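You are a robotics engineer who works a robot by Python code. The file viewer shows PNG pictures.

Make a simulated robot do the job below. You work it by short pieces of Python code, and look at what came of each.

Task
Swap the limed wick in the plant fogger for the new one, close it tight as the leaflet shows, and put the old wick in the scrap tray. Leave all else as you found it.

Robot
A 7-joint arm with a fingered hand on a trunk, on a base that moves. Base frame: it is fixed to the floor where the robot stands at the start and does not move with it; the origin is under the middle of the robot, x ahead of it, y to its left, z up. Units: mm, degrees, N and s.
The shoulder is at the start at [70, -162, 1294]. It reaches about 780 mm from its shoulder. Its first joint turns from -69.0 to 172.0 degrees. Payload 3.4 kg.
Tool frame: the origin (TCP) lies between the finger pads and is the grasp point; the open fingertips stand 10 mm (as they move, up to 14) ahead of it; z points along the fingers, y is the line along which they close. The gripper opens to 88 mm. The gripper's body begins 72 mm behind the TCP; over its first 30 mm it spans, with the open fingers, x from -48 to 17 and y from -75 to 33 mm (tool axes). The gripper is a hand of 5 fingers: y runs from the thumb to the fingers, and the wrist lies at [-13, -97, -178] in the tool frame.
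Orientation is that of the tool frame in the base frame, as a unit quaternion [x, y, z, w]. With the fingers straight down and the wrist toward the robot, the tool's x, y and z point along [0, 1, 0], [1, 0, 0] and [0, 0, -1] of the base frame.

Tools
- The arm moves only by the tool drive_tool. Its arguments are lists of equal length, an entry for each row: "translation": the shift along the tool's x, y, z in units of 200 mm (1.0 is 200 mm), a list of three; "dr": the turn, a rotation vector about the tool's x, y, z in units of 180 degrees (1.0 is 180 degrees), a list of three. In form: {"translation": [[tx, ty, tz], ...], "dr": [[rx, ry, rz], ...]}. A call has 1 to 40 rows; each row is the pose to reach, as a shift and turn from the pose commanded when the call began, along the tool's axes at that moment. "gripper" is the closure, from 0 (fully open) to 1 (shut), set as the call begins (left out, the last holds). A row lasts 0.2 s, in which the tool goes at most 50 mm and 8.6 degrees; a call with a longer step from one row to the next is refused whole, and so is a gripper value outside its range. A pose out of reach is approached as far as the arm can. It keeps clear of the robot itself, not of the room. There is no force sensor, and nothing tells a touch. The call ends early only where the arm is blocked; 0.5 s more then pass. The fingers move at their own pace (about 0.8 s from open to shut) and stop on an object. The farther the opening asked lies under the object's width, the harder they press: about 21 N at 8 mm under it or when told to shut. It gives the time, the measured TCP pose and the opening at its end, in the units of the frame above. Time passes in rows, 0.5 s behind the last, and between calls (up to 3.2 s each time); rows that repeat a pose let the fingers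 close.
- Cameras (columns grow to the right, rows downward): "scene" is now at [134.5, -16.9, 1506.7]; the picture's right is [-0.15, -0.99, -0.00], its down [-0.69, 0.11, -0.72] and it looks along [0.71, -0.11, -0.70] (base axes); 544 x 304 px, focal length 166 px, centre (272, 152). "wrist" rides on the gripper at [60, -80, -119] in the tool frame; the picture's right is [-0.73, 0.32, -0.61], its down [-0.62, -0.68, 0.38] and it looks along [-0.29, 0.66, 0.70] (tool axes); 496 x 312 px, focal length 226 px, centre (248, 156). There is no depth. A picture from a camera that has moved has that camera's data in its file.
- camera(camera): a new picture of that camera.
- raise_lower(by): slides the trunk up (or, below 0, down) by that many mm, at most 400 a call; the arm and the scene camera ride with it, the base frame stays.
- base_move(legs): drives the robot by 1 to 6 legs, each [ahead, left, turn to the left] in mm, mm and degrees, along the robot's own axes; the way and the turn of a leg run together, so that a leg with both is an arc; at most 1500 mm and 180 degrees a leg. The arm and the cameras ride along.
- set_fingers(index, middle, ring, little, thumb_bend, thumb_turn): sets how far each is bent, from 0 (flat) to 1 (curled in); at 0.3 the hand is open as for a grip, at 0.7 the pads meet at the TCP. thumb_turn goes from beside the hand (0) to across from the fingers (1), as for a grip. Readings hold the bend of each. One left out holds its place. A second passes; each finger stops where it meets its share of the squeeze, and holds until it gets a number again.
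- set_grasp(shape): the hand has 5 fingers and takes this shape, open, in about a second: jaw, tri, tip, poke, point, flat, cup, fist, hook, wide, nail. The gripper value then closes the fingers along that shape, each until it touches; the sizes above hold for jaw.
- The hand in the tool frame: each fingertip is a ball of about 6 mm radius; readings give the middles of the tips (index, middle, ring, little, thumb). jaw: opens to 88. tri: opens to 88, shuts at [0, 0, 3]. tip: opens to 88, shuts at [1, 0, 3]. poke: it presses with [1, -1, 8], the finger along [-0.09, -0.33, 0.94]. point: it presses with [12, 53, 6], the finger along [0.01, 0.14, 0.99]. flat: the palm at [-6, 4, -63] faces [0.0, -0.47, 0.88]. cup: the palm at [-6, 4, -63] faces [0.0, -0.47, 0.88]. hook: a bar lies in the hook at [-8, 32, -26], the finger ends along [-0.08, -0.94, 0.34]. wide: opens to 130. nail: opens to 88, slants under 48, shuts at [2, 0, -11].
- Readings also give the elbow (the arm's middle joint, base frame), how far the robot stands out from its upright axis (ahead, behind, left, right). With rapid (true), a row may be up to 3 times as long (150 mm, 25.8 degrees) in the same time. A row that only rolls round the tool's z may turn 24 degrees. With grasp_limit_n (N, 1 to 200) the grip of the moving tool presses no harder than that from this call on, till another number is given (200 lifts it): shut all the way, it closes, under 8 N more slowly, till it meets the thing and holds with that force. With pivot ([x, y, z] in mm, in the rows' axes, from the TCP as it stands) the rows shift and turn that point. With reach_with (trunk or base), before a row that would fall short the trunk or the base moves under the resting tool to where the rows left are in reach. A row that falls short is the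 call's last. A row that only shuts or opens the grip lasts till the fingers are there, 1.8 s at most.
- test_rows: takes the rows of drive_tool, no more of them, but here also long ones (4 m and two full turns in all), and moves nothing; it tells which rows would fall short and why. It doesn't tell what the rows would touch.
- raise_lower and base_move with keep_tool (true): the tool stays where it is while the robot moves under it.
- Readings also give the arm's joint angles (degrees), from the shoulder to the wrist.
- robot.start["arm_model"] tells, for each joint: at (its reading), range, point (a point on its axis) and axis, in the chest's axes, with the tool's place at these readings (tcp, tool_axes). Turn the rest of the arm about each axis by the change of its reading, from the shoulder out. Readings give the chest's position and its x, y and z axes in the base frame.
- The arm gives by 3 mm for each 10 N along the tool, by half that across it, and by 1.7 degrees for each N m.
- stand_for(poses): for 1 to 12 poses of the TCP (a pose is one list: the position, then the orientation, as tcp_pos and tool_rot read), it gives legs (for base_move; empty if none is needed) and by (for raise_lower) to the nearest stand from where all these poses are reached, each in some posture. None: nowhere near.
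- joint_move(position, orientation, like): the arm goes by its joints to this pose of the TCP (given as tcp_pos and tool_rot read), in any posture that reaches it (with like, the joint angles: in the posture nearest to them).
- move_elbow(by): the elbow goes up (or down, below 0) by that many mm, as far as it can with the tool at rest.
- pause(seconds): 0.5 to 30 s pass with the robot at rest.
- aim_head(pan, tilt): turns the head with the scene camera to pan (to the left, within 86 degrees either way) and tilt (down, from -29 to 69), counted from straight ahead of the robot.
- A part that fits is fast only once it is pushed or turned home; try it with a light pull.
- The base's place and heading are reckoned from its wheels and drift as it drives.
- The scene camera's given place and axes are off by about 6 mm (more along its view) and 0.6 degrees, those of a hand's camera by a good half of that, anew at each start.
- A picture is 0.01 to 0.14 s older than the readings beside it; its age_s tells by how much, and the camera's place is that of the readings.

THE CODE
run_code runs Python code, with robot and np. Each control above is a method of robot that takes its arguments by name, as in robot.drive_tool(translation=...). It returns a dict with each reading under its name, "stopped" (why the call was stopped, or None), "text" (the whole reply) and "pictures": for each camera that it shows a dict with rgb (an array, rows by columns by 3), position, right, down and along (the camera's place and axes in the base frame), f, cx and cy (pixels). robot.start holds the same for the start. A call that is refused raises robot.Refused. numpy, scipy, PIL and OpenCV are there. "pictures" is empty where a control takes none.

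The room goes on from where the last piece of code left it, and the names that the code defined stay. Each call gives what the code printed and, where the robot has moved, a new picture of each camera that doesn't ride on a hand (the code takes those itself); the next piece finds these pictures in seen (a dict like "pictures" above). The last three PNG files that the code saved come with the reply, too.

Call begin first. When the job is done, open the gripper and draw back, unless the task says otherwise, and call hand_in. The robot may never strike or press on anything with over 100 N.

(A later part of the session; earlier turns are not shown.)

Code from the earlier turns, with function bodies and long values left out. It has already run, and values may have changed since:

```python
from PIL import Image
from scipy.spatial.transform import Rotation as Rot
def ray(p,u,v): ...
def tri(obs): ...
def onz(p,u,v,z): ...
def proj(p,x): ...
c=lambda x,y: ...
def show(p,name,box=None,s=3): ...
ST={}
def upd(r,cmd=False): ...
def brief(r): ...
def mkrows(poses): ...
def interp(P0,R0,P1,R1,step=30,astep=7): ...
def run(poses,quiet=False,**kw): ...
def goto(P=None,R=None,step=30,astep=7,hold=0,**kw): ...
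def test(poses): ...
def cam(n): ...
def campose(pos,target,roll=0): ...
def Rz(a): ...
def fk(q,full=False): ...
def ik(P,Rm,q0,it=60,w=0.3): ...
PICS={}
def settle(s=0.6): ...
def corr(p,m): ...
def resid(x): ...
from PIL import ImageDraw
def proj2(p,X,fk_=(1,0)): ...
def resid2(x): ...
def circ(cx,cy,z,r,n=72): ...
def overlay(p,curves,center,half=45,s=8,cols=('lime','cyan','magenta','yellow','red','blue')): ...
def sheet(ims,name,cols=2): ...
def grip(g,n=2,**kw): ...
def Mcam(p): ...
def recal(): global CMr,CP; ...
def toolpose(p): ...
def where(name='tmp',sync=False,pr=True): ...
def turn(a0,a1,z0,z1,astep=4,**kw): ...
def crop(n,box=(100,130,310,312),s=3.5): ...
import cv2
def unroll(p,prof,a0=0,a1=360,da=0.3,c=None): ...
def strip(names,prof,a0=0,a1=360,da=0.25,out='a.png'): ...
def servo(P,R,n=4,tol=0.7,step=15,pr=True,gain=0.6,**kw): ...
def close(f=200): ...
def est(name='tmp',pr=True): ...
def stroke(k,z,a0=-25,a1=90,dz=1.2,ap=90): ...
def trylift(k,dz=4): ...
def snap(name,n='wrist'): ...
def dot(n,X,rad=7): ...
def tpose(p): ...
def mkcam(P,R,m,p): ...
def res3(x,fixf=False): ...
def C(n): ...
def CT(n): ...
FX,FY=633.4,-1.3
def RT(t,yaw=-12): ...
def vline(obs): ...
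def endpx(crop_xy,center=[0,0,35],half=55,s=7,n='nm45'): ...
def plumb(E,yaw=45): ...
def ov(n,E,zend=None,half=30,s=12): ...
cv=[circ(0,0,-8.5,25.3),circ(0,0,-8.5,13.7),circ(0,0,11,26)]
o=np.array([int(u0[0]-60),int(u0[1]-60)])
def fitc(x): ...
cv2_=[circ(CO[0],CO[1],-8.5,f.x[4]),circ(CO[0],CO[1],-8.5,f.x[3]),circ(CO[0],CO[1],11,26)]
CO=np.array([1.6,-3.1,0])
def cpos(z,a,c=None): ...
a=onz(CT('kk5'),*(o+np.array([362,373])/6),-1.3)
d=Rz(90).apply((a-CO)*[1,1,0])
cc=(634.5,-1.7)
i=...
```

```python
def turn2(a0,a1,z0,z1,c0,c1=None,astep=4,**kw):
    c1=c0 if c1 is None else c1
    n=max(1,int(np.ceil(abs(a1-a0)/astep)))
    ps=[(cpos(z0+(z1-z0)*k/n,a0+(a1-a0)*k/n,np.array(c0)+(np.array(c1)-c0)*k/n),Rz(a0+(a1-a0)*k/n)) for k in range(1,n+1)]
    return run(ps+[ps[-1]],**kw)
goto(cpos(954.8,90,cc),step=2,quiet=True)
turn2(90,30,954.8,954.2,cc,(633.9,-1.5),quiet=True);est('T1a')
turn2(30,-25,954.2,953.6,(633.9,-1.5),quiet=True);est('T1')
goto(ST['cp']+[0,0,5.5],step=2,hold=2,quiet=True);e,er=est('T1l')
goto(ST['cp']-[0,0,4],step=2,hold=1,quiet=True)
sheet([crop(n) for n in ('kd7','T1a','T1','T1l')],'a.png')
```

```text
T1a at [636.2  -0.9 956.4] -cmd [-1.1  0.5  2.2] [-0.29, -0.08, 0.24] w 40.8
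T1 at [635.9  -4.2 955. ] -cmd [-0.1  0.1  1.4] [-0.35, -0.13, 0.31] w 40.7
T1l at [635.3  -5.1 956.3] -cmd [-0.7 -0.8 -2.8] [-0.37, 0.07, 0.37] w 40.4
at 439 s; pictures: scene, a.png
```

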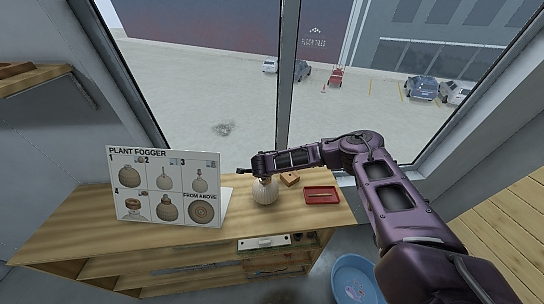

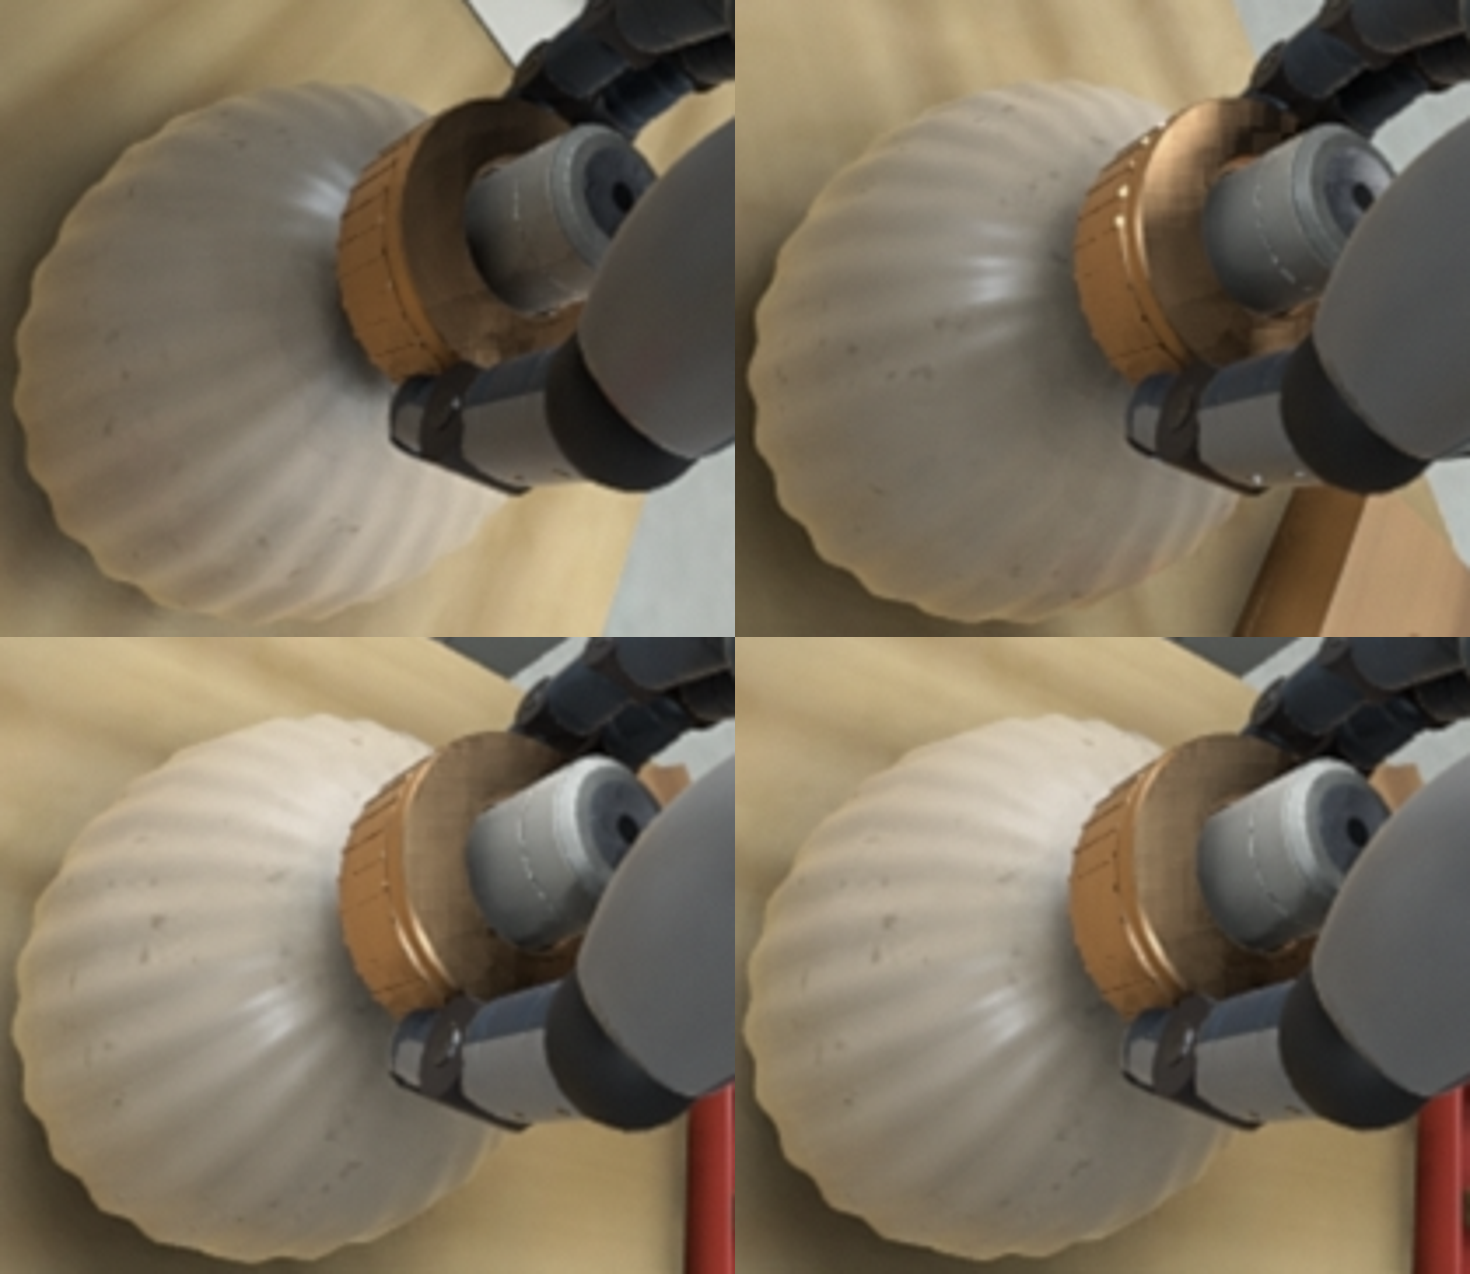

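```python
CO=np.zeros(3);c0=(633.9,-1.3)
def tstroke(k,z,a1=-25,dz=1.3):
    grip(0.12,n=3)
    goto([c0[0],c0[1],z],step=3,quiet=True)
    turn2(-25,90,z,z,c0,astep=8,quiet=True);est('O%d'%k)
    close();est('C%d'%k)
    turn2(90,a1,z,z-dz*(90-a1)/115,c0,astep=5,quiet=True);est('T%d'%k)
tstroke(2,956.0);tstroke(3,954.8);tstroke(4,953.6)
sheet([crop(n) for n in ('g2','T2','T3','T4')],'a.png')
```

```text
g 0.12 w 78.3 tips [[7.0, 43.4, 3.6], [-7.6, 45.2, 3.0], [-20.7, -5.7, -47.1], [-29.7, -6.5, -52.5], [0.5, -45.6, 2.8]] bend [0.35, 0.35, 0.95, 0.96, 0.35, 0.98] None
O2 at [633.5  -2.3 956.3] -cmd [-0.4 -1.   0.3] [0.01, 0.0, -0.1] w 78.2
g 1.0 w 39.6 tips [[8.2, 26.8, 3.8], [-6.9, 26.7, 3.3], [-21.8, -4.0, -53.3], [-31.3, -5.2, -58.8], [0.6, -28.5, 3.7]] bend [0.5, 0.51, 1.0, 1.0, 0.53, 1.0] None
C2 at [633.2  -1.3 954.8] -cmd [-0.7  0.  -1.2] [0.03, 0.01, -0.11] w 39.6
T2 at [633.8  -3.2 954.6] -cmd [-0.1 -1.9 -0.1] [-0.15, 0.1, -0.01] w 38.0
g 0.12 w 75.6 tips [[7.3, 44.1, 3.4], [-8.0, 45.4, 3.2], [-21.2, -5.4, -47.1], [-30.5, -7.3, -51.4], [-0.1, -46.1, 1.4]] bend [0.35, 0.35, 0.95, 0.96, 0.36, 0.98] None
O3 at [634.2  -1.9 955.3] -cmd [ 0.3 -0.6  0.5] [0.13, 0.41, 0.21] w 75.6
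g 1.0 w 40.1 tips [[6.6, 27.4, 2.9], [-7.6, 27.3, 2.9], [-20.9, -4.0, -53.8], [-30.8, -4.1, -58.8], [0.4, -29.0, 1.5]] bend [0.5, 0.5, 1.0, 1.0, 0.55, 1.0] None
C3 at [633.5  -2.6 954.8] -cmd [-0.4 -1.3  0. ] [-0.04, 0.37, 0.04] w 40.1
T3 at [634.1  -1.2 953.4] -cmd [ 0.2  0.1 -0.1] [0.04, -0.19, -0.03] w 39.2
g 0.12 w 76.6 tips [[7.0, 44.2, 3.1], [-7.5, 43.6, 2.9], [-21.3, -5.5, -46.9], [-31.1, -7.0, -52.2], [-0.1, -46.1, 1.7]] bend [0.35, 0.35, 0.95, 0.97, 0.35, 0.98] None
O4 at [633.2  -1.9 953.5] -cmd [-0.7 -0.6 -0.1] [0.1, 0.11, 0.09] w 76.6
g 1.0 w 40.8 tips [[7.4, 27.6, 2.8], [-7.9, 28.2, 3.5], [-21.1, -4.0, -53.6], [-30.9, -5.1, -58.7], [0.4, -29.2, 3.0]] bend [0.5, 0.5, 1.0, 1.0, 0.54, 1.0] None
C4 at [632.8  -1.7 953. ] -cmd [-1.1 -0.4 -0.6] [0.02, 0.18, 0.08] w 40.8
T4 at [635.2  -0.9 953.1] -cmd [1.3 0.4 0.8] [-0.16, -0.04, 0.21] w 38.7
at 483 s; pictures: scene, a.png
```

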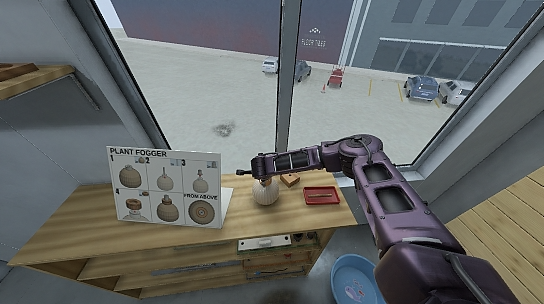

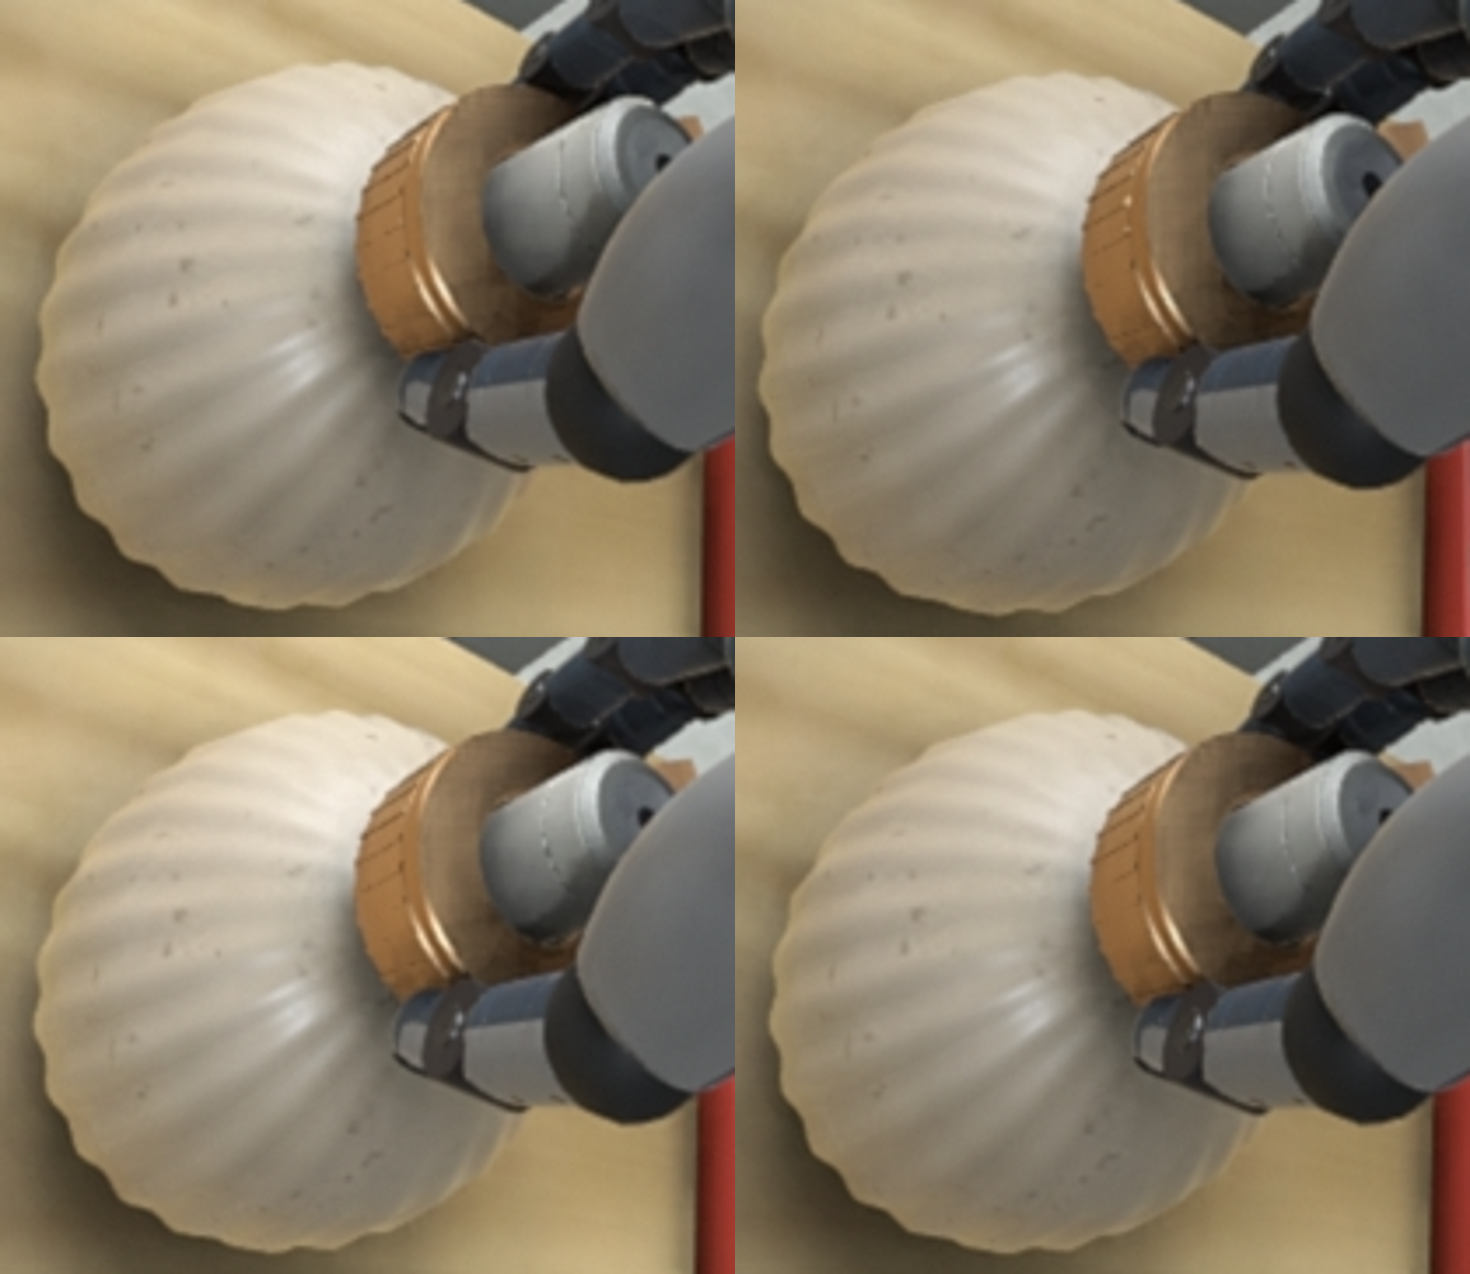

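```python
def begin_stroke(k,z,ap=-25):
    grip(0.12,n=3)
    goto([c0[0],c0[1],z],step=3,quiet=True)
    turn2(ap,90,z,z,c0,astep=8,quiet=True);est('O%d'%k)
    close();est('C%d'%k)
ANG=[90,75,60,45,30,15,0,-12,-25]
def flaskrot(n,ref,yaw):
    a0,a1=yaw+100,yaw+190
    def hp(m):
        g=unroll(C(m),FP2,a0,a1,0.25).astype('f4').mean(2);return cv2.GaussianBlur(g,(0,0),1.5)-cv2.GaussianBlur(g,(0,0),9)
    A=hp(ref);Bm=hp(n);res=cv2.matchTemplate(Bm,A[6:-6,80:-80],cv2.TM_CCOEFF_NORMED)
    j,i=np.unravel_index(res.argmax(),res.shape);return (i-80)*0.25,float(res.max())
th=np.radians(np.linspace(35,65,70));FP2=np.c_[61*np.sin(th),880+58*np.cos(th)]
begin_stroke(5,952.4)
for a,b in zip(ANG,ANG[1:]):
    turn2(a,b,952.4-1.3*(90-a)/115,952.4-1.3*(90-b)/115,c0,quiet=True);est('T5_%d'%b)
print(flaskrot('T5_-25','g2',-25),flaskrot('C5','t3',90),flaskrot('T5_45','t2',45))
sheet([crop(n) for n in ('g2','T5_-25')],'a.png')
```

```text
g 0.12 w 76.6 tips [[7.8, 44.3, 2.8], [-7.6, 43.3, 3.8], [-21.1, -5.0, -46.4], [-30.3, -6.8, -52.0], [0.0, -45.8, 1.9]] bend [0.34, 0.35, 0.95, 0.96, 0.35, 0.98] None
O5 at [632.2  -1.4 952.2] -cmd [-1.7 -0.1 -0.2] [0.23, 0.34, 0.18] w 76.6
g 1.0 w 39.5 tips [[8.3, 26.7, 3.4], [-7.0, 28.1, 2.7], [-21.2, -3.8, -55.3], [-31.0, -5.6, -59.1], [-0.1, -28.2, 2.8]] bend [0.5, 0.5, 1.0, 1.0, 0.55, 1.0] None
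C5 at [632.4  -1.4 952.4] -cmd [-1.5 -0.1  0. ] [0.03, 0.36, 0.02] w 39.5
T5_75 at [632.5  -1.6 952. ] -cmd [-1.4 -0.3 -0.2] [0.12, 0.19, 0.31] w 39.1
T5_60 at [633.8  -1.3 950.9] -cmd [-0.1  0.  -1.2] [0.2, -0.02, 0.07] w 38.9
T5_45 at [633.   -0.6 951.8] -cmd [-0.9  0.7 -0. ] [-0.05, 0.09, -0.02] w 38.7
T5_30 at [633.4  -0.7 952.2] -cmd [-0.5  0.6  0.5] [-0.09, 0.27, 0.22] w 38.7
T5_15 at [633.2  -1.1 952.2] -cmd [-0.7  0.2  0.7] [-0.22, 0.23, 0.18] w 38.6
T5_0 at [633.9  -1.4 952.3] -cmd [ 0.  -0.1  1. ] [-0.0, 0.09, 0.08] w 38.5
T5_-12 at [633.8  -0.8 952. ] -cmd [-0.1  0.5  0.7] [-0.02, -0.01, 0.21] w 38.5
T5_-25 at [635.   -0.9 950.9] -cmd [ 1.1  0.4 -0.2] [-0.07, -0.18, 0.26] w 38.5
(np.float64(0.0), 0.9717469215393066) (np.float64(-0.25), 0.9330434203147888) (np.float64(-1.25), 0.8279109001159668)
at 503 s; pictures: scene, a.png
```

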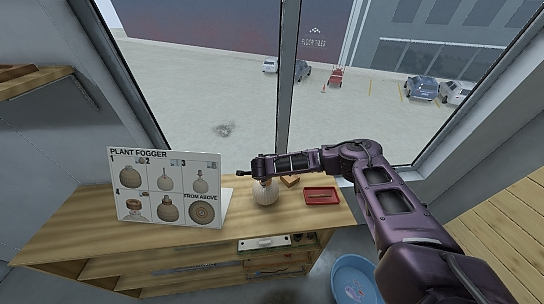

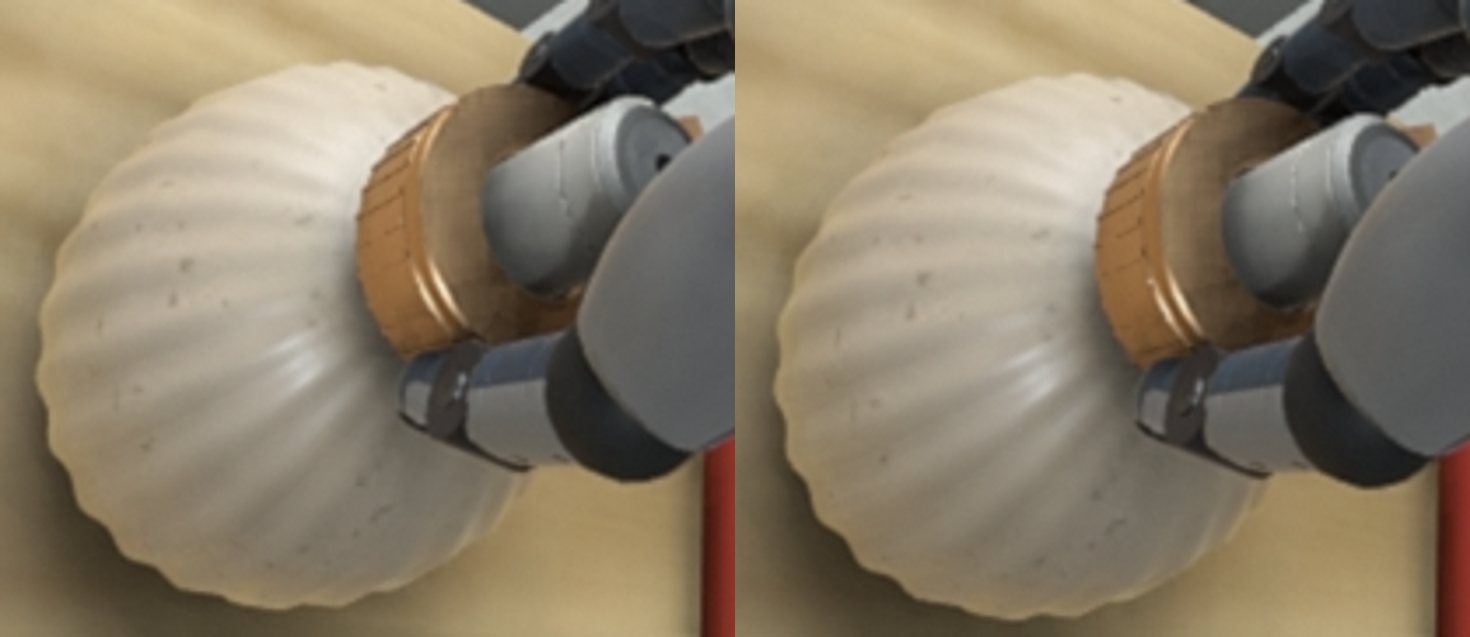

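```python
def watched(k,z,press=1.0,angs=ANG):
    for a,b in zip(angs,angs[1:]):
        turn2(a,b,ST['cp'][2],z-press-1.3*(90-b)/115,c0,astep=3,quiet=True);e,er=est('T%d_%d'%(k,b))
        ref=min(ANG[1:],key=lambda t:abs(t-b))
        fr=flaskrot('T%d_%d'%(k,b),'T5_%d'%ref,ref);print('   flask',fr,ST['r']['fingertips'][:2],ST['r']['fingertips'][4])
        if abs(fr[0])>3 or er[2]>0.9 or fr[1]<0.6: break
    return b
begin_stroke(6,951.2)
b=watched(6,951.2)
sheet([crop(n) for n in ('T5_%d'%b,'T6_%d'%b)],'a.png')
```

```text
g 0.12 w 77.9 tips [[7.1, 45.5, 4.7], [-6.4, 45.1, 4.1], [-21.0, -5.3, -47.5], [-30.8, -7.0, -51.7], [0.8, -45.2, 1.8]] bend [0.34, 0.35, 0.95, 0.96, 0.35, 0.98] None
O6 at [633.5  -1.4 950.2] -cmd [-0.4 -0.1 -1. ] [0.06, 0.33, 0.45] w 77.9
g 1.0 w 40.5 tips [[6.4, 27.9, 3.3], [-6.5, 28.0, 3.0], [-21.1, -4.5, -53.7], [-30.7, -5.3, -58.1], [-0.1, -28.9, 3.3]] bend [0.5, 0.5, 1.0, 1.0, 0.54, 1.0] None
C6 at [633.   -1.7 951.2] -cmd [-0.9 -0.4 -0. ] [-0.13, 0.27, 0.28] w 40.5
T6_75 at [633.7  -1.2 950.7] -cmd [-0.2  0.1  0.6] [-0.09, 0.21, 0.23] w 39.5
   flask (np.float64(0.0), 0.9032169580459595) [[6.4, 27.9, 3.3], [-6.5, 28.0, 3.0]] [0.7, -29.5, 3.0]
T6_60 at [633.8  -0.9 950.9] -cmd [-0.1  0.4  1. ] [-0.03, 0.25, 0.29] w 39.5
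   flask (np.float64(-1.0), 0.8699200749397278) [[6.4, 27.9, 3.3], [-6.5, 28.0, 3.0]] [0.1, -28.7, 3.7]
T6_45 at [634.1  -1.8 950. ] -cmd [ 0.2 -0.5  0.3] [-0.11, 0.27, -0.03] w 39.5
   flask (np.float64(0.75), 0.8574565052986145) [[6.4, 27.9, 3.3], [-6.5, 28.0, 3.0]] [0.9, -28.7, 2.0]
T6_30 at [634.2  -1.5 950.6] -cmd [ 0.3 -0.2  1.1] [0.06, 0.25, 0.41] w 39.5
   flask (np.float64(-0.75), 0.9381493330001831) [[6.4, 27.9, 3.3], [-6.5, 28.0, 3.0]] [0.0, -29.8, 2.6]
T6_15 at [634.4  -1.7 949.9] -cmd [ 0.5 -0.4  0.6] [0.01, 0.14, 0.46] w 39.5
   flask (np.float64(-0.5), 0.9635807275772095) [[6.4, 27.9, 3.3], [-6.5, 28.0, 3.0]] [0.0, -29.8, 2.6]
T6_0 at [633.9  -1.8 950.3] -cmd [ 0.  -0.5  1.1] [0.1, 0.09, 0.07] w 39.5
   flask (np.float64(-1.0), 0.9637154936790466) [[6.4, 27.9, 3.3], [-6.5, 28.0, 3.0]] [1.6, -28.6, 3.0]
T6_-12 at [633.7  -1.4 950.3] -cmd [-0.2 -0.1  1.2] [0.1, 0.11, 0.4] w 39.6
   flask (np.float64(-0.75), 0.9687556028366089) [[6.4, 27.9, 3.3], [-6.5, 28.0, 3.0]] [0.1, -28.7, 3.3]
T6_-25 at [633.7  -2.  949.8] -cmd [-0.2 -0.7  0.9] [-0.14, 0.24, 0.29] w 39.6
   flask (np.float64(0.5), 0.9751396179199219) [[6.4, 27.9, 3.3], [-6.5, 28.0, 3.0]] [0.1, -28.7, 3.3]
at 523 s; pictures: scene, a.png
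```

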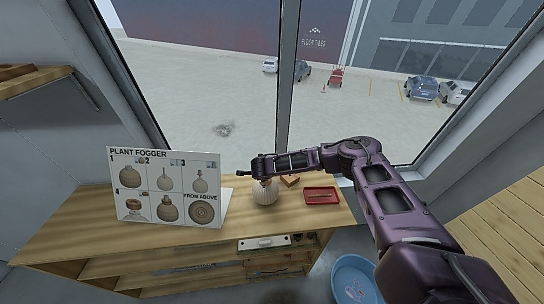

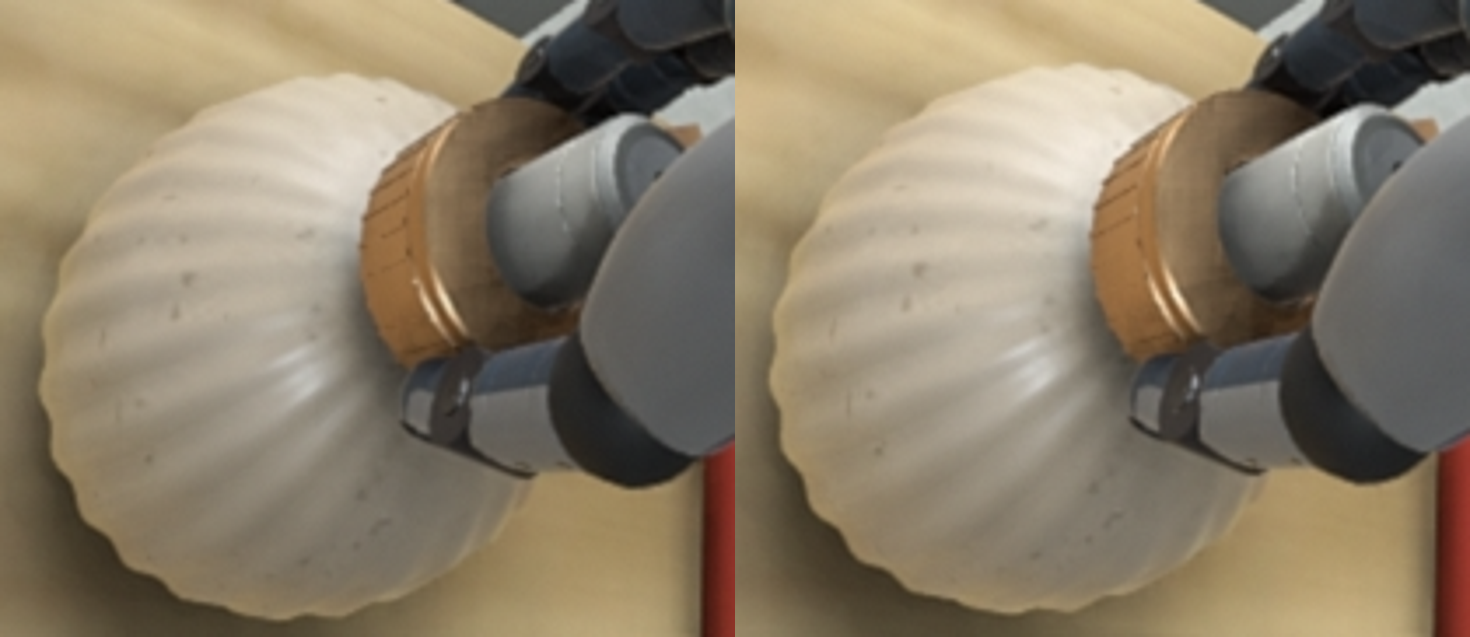

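```python
begin_stroke(7,950.0)
b=watched(7,950.0,press=2.5,angs=[90,82,75,67,60,52,45,37,30,22,15,7,0,-6,-12,-19,-25])
ref=min(ANG[1:],key=lambda t:abs(t-b))
sheet([crop(n) for n in ('C7','T5_%d'%ref,'T7_%d'%b)],'a.png')
```

```text
g 0.12 w 78.1 tips [[7.2, 45.3, 4.1], [-6.1, 44.7, 2.7], [-21.4, -6.5, -47.5], [-29.3, -6.8, -53.5], [0.3, -45.8, 2.4]] bend [0.34, 0.35, 0.95, 0.97, 0.35, 0.98] None
O7 at [632.7  -1.2 950. ] -cmd [-1.2  0.1 -0. ] [0.14, 0.24, 0.02] w 78.1
g 1.0 w 39.1 tips [[7.9, 27.2, 3.2], [-6.9, 26.3, 2.7], [-21.1, -3.9, -54.8], [-30.7, -4.5, -58.5], [0.9, -29.9, 2.3]] bend [0.51, 0.51, 1.0, 1.0, 0.55, 1.0] None
C7 at [633.3  -1.2 949.1] -cmd [-0.6  0.1 -0.9] [0.02, 0.29, -0.17] w 39.1
T7_82 at [634.2  -0.9 948.6] -cmd [0.3 0.4 1.1] [-0.07, 0.04, 0.38] w 38.6
   flask (np.float64(0.0), 0.8327545523643494) [[7.9, 27.2, 3.2], [-6.9, 26.3, 2.7]] [0.1, -30.3, 2.3]
T7_75 at [634.8  -0.6 947.7] -cmd [0.9 0.7 0.3] [-0.08, -0.1, 0.41] w 39.3
   flask (np.float64(-0.25), 0.8380500674247742) [[7.6, 26.6, 2.6], [-8.0, 26.5, 2.8]] [2.0, -30.0, 3.2]
T7_67 at [634.   -0.6 949.4] -cmd [0.1 0.7 2.2] [-0.18, -0.1, -0.04] w 39.0
   flask (np.float64(-1.25), 0.8407999277114868) [[7.6, 26.6, 2.6], [-8.0, 26.5, 2.8]] [1.4, -28.8, 2.6]
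T7_60 at [633.6   0.1 949.1] -cmd [-0.3  1.4  1.9] [0.21, -0.08, 0.41] w 38.9
   flask (np.float64(-1.75), 0.8466373682022095) [[7.6, 26.6, 2.6], [-8.0, 26.5, 2.8]] [-0.2, -30.3, 2.3]
T7_52 at [633.6  -0.4 949.2] -cmd [-0.3  0.9  2.1] [-0.12, -0.19, 0.64] w 38.9
   flask (np.float64(-0.25), 0.7748132348060608) [[7.6, 26.6, 2.6], [-7.2, 27.4, 3.0]] [-0.2, -30.3, 2.3]
T7_45 at [633.1  -0.8 949.2] -cmd [-0.8  0.5  2.2] [0.3, -0.01, 0.42] w 38.9
   flask (np.float64(0.0), 0.8864546418190002) [[7.6, 26.6, 2.6], [-7.2, 27.4, 3.0]] [-0.8, -29.4, 1.8]
T7_37 at [633.3  -0.8 948.6] -cmd [-0.6  0.5  1.7] [0.1, -0.29, 0.67] w 38.1
   flask (np.float64(0.25), 0.9114346504211426) [[6.8, 26.8, 2.9], [-7.2, 27.4, 3.0]] [-2.6, -30.3, 1.5]
T7_30 at [633.3  -1.3 948.5] -cmd [-0.6  0.   1.7] [0.11, -0.24, 0.74] w 38.4
   flask (np.float64(0.75), 0.9338838458061218) [[6.8, 26.8, 2.9], [-7.9, 26.8, 3.6]] [-2.6, -30.3, 1.5]
T7_22 at [633.2  -1.4 947.9] -cmd [-0.7 -0.1  1.1] [0.12, -0.15, 1.02] w 38.2
   flask (np.float64(0.75), 0.881621778011322) [[6.8, 26.8, 2.9], [-7.1, 27.1, 3.2]] [-2.6, -30.3, 1.5]
at 542 s; pictures: scene, a.png
```

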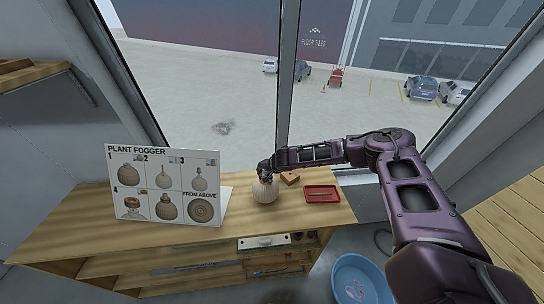

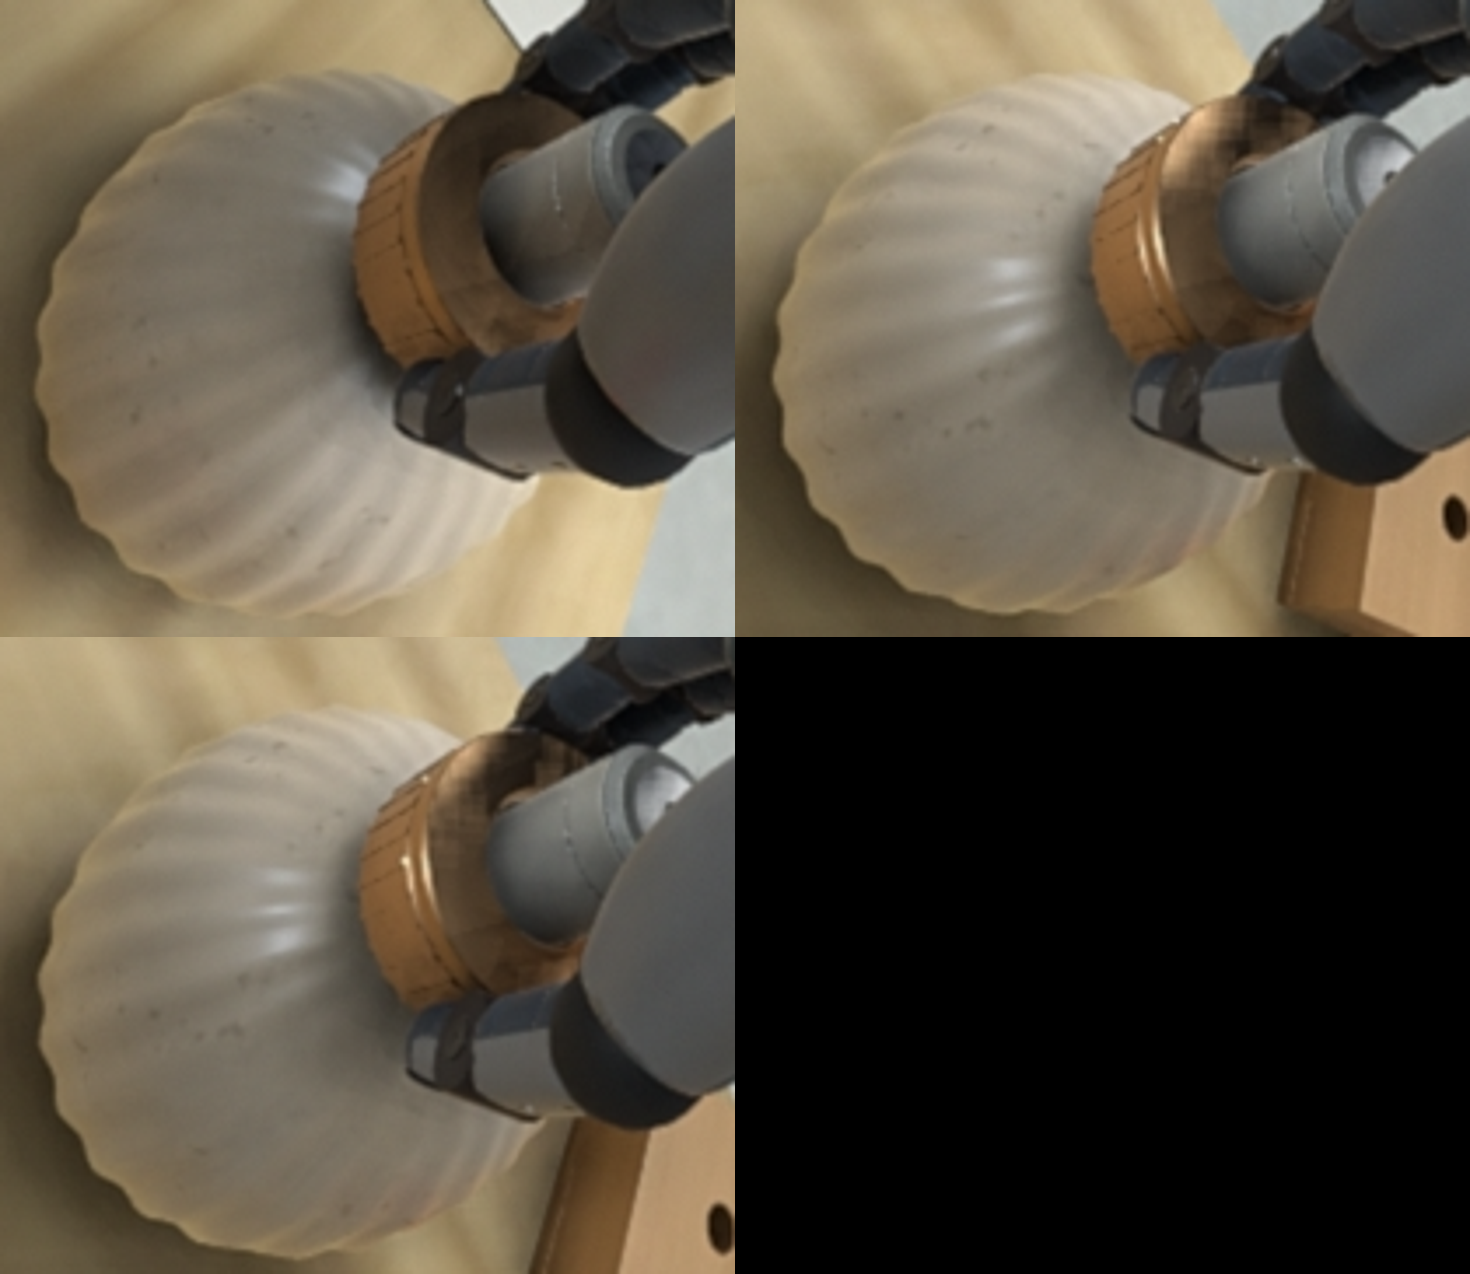

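```python
CP2=np.r_[np.c_[np.linspace(14,25,45),np.full(45,958.5)],np.c_[np.full(55,26),np.linspace(958.5,937,55)]]
def cstrip(names,out='a.png',a0=100,a1=280):
    ims=[]
    for n in names:
        g=unroll(C(n),CP2,a0,a1,0.125).astype('f4');l=g.mean(2)
        hp_=(l-cv2.GaussianBlur(l,(0,0),14))/(cv2.GaussianBlur(l,(0,0),14)+10)
        im=Image.fromarray(np.clip(128+hp_*600,0,255).astype('u1')).convert('RGB');ImageDraw.Draw(im).text((2,2),n,fill='red');ims.append(im)
    sheet(ims,out,cols=1)
cstrip(['C7']+['T7_%d'%a for a in (82,75,67,60,52,45,37,30,22)])
```

```text
at 542 s; pictures: a.png
```

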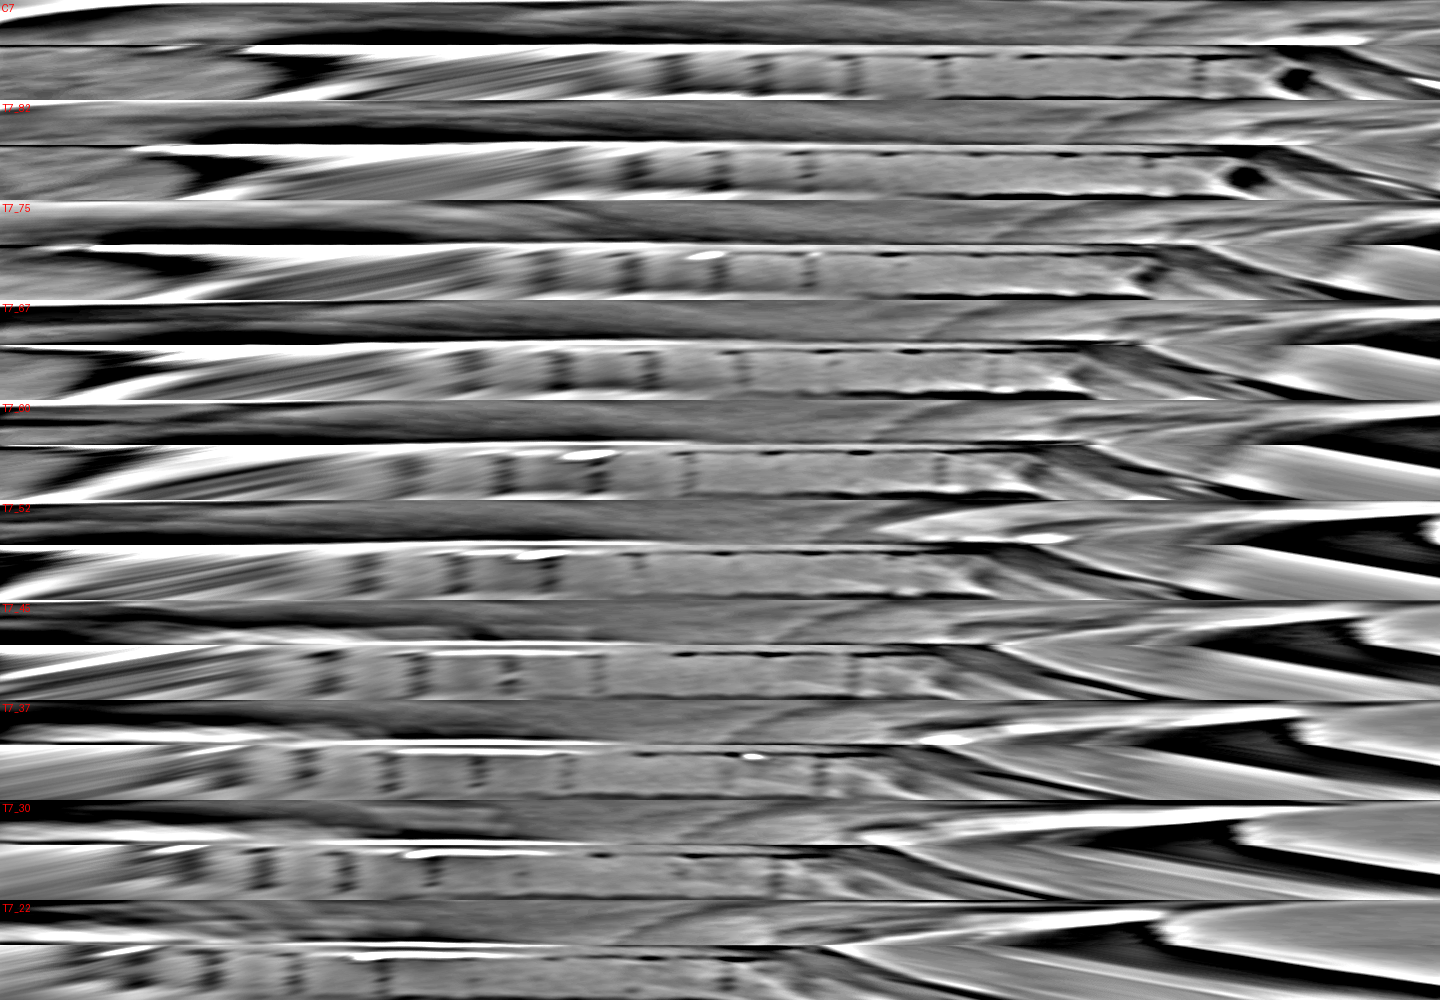

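```python
done=[]
for a,b in zip([22,18,15,11,7,4],[18,15,11,7,4,0]):
    turn2(a,b,ST['cp'][2],946.5,c0,astep=2,quiet=True);e,er=est('T7_%d'%b);done.append(b)
    ref=min(ANG[1:],key=lambda t:abs(t-b))
    fr=flaskrot('T7_%d'%b,'T5_%d'%ref,ref);print('   flask',fr,ST['r']['fingertips'][:2],ST['r']['fingertips'][4])
    if abs(fr[0])>3 or er[2]>1.6 or fr[1]<0.6: break
cstrip(['T7_%d'%a for a in [37,30,22]+done],a0=70,a1=250)
ref=min(ANG[1:],key=lambda t:abs(t-b))
sheet([crop(n) for n in ('T5_%d'%ref,'T7_%d'%b)],'b.png')
```

```text
T7_18 at [634.3  -0.8 948.2] -cmd [0.4 0.5 1.7] [0.11, 0.01, 1.34] w 38.2
   flask (np.float64(-1.75), 0.9332076907157898) [[8.1, 26.2, 3.5], [-7.1, 27.1, 3.2]] [-2.6, -30.3, 1.5]
T7_15 at [633.7  -2.3 949.3] -cmd [-0.2 -1.   2.8] [-0.01, -0.24, 1.25] w 38.3
   flask (np.float64(-5.75), 0.8405025601387024) [[6.8, 27.0, 2.7], [-7.7, 25.4, 2.4]] [0.7, -29.9, 3.7]
at 543 s; pictures: scene, a.png, b.png
```

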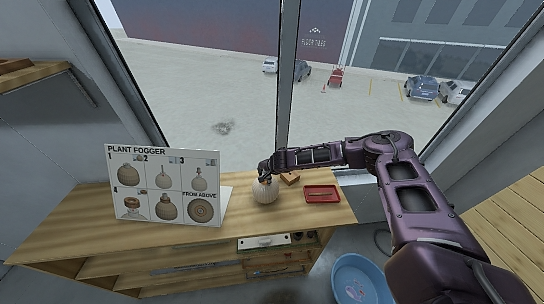

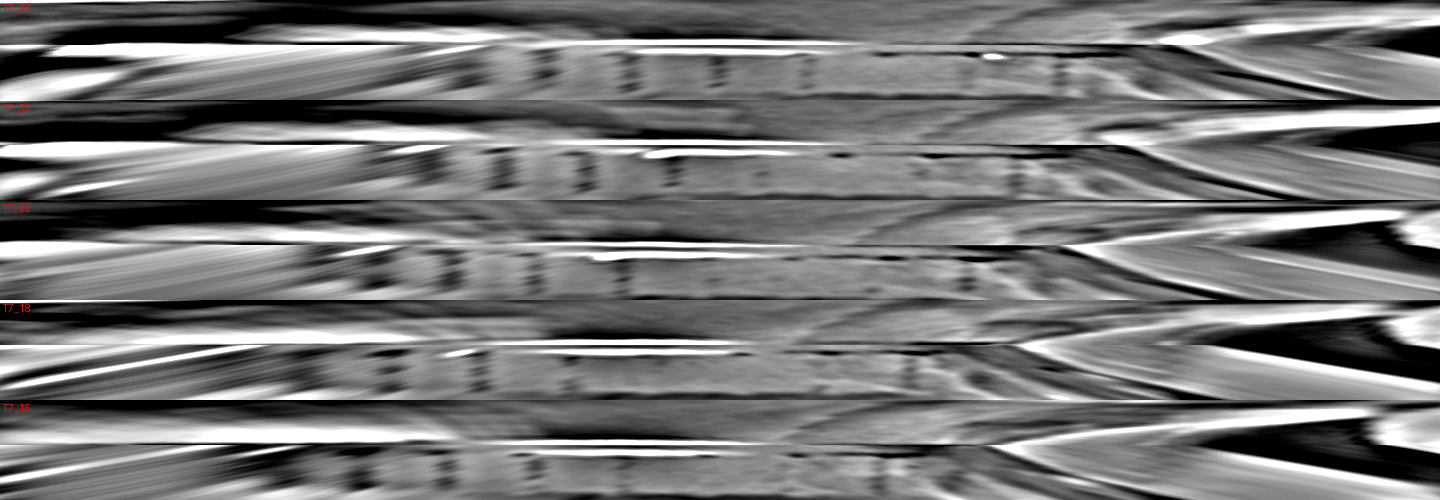

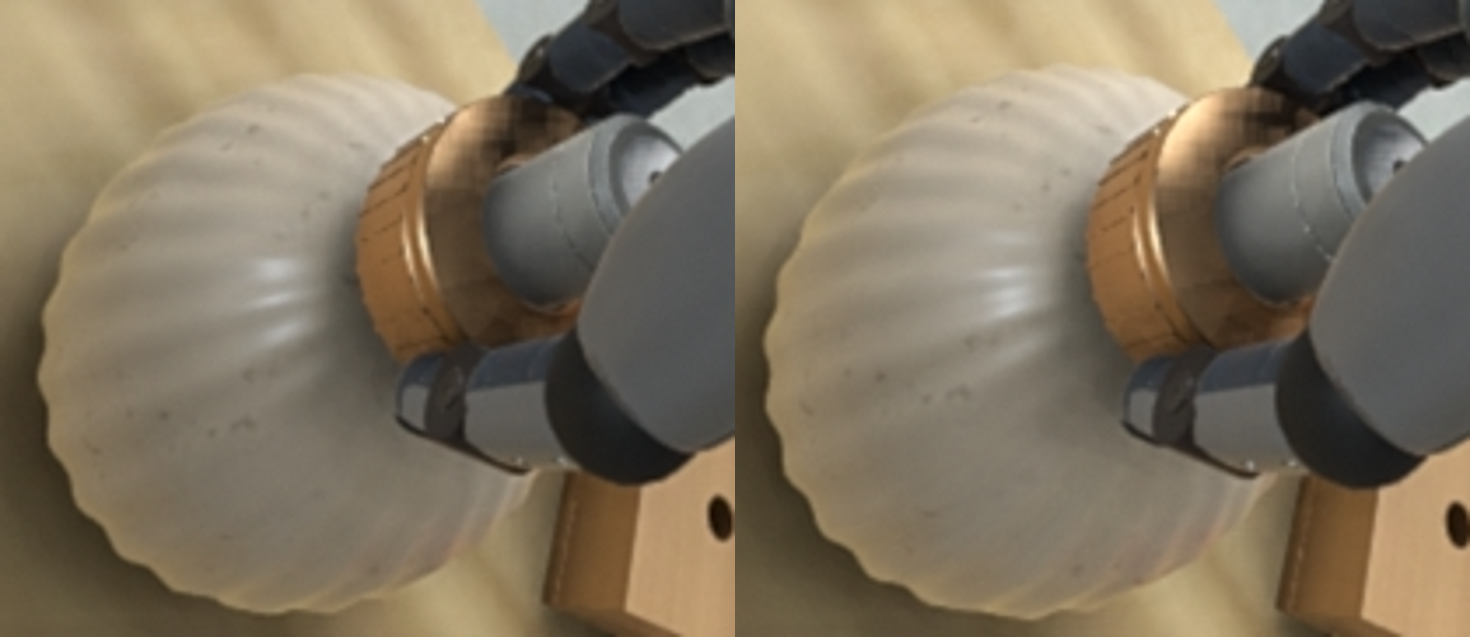

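```python
goto([c0[0],c0[1],949],Rz(16),step=3,quiet=True)
grip(0.12,n=3);est('E0')
goto([c0[0],c0[1],1040],step=10,quiet=True)
goto([600,-50,1050],Rz(-30),hold=1,quiet=True);est('E1')
goto([580,-70,1010],Rot.from_euler('y',-25,degrees=True)*Rz(15),hold=1,quiet=True);est('E2')
cv=[circ(FX,FY,986.3,12.3),circ(FX,FY,958.7,25.3),circ(FX,FY,939.2,26)]
sheet([overlay(C(n),cv,[FX,FY,960],half=45,s=8) for n in ('w7','E2','w6','E1')],'b.png')
show(PICS['E1'],'a.png',s=3)
```

```text
g 0.12 w 78.8 tips [[6.8, 45.3, 3.4], [-8.1, 43.2, 2.9], [-21.8, -5.6, -46.4], [-29.2, -6.8, -52.3], [-0.1, -45.9, 3.0]] bend [0.35, 0.35, 0.95, 0.96, 0.33, 0.97] None
E0 at [633.7  -2.  948.3] -cmd [-0.2 -0.7 -0.7] [0.15, -0.15, 0.22] w 78.8
E1 at [ 600.7  -50.  1049.7] -cmd [ 0.7  0.  -0.3] [-0.14, 0.01, 0.12] w 77.5
E2 at [ 579.9  -69.4 1010.8] -cmd [-0.1  0.6  0.8] [-0.09, -0.02, 0.27] w 77.5
at 552 s; pictures: scene, b.png, a.png
```

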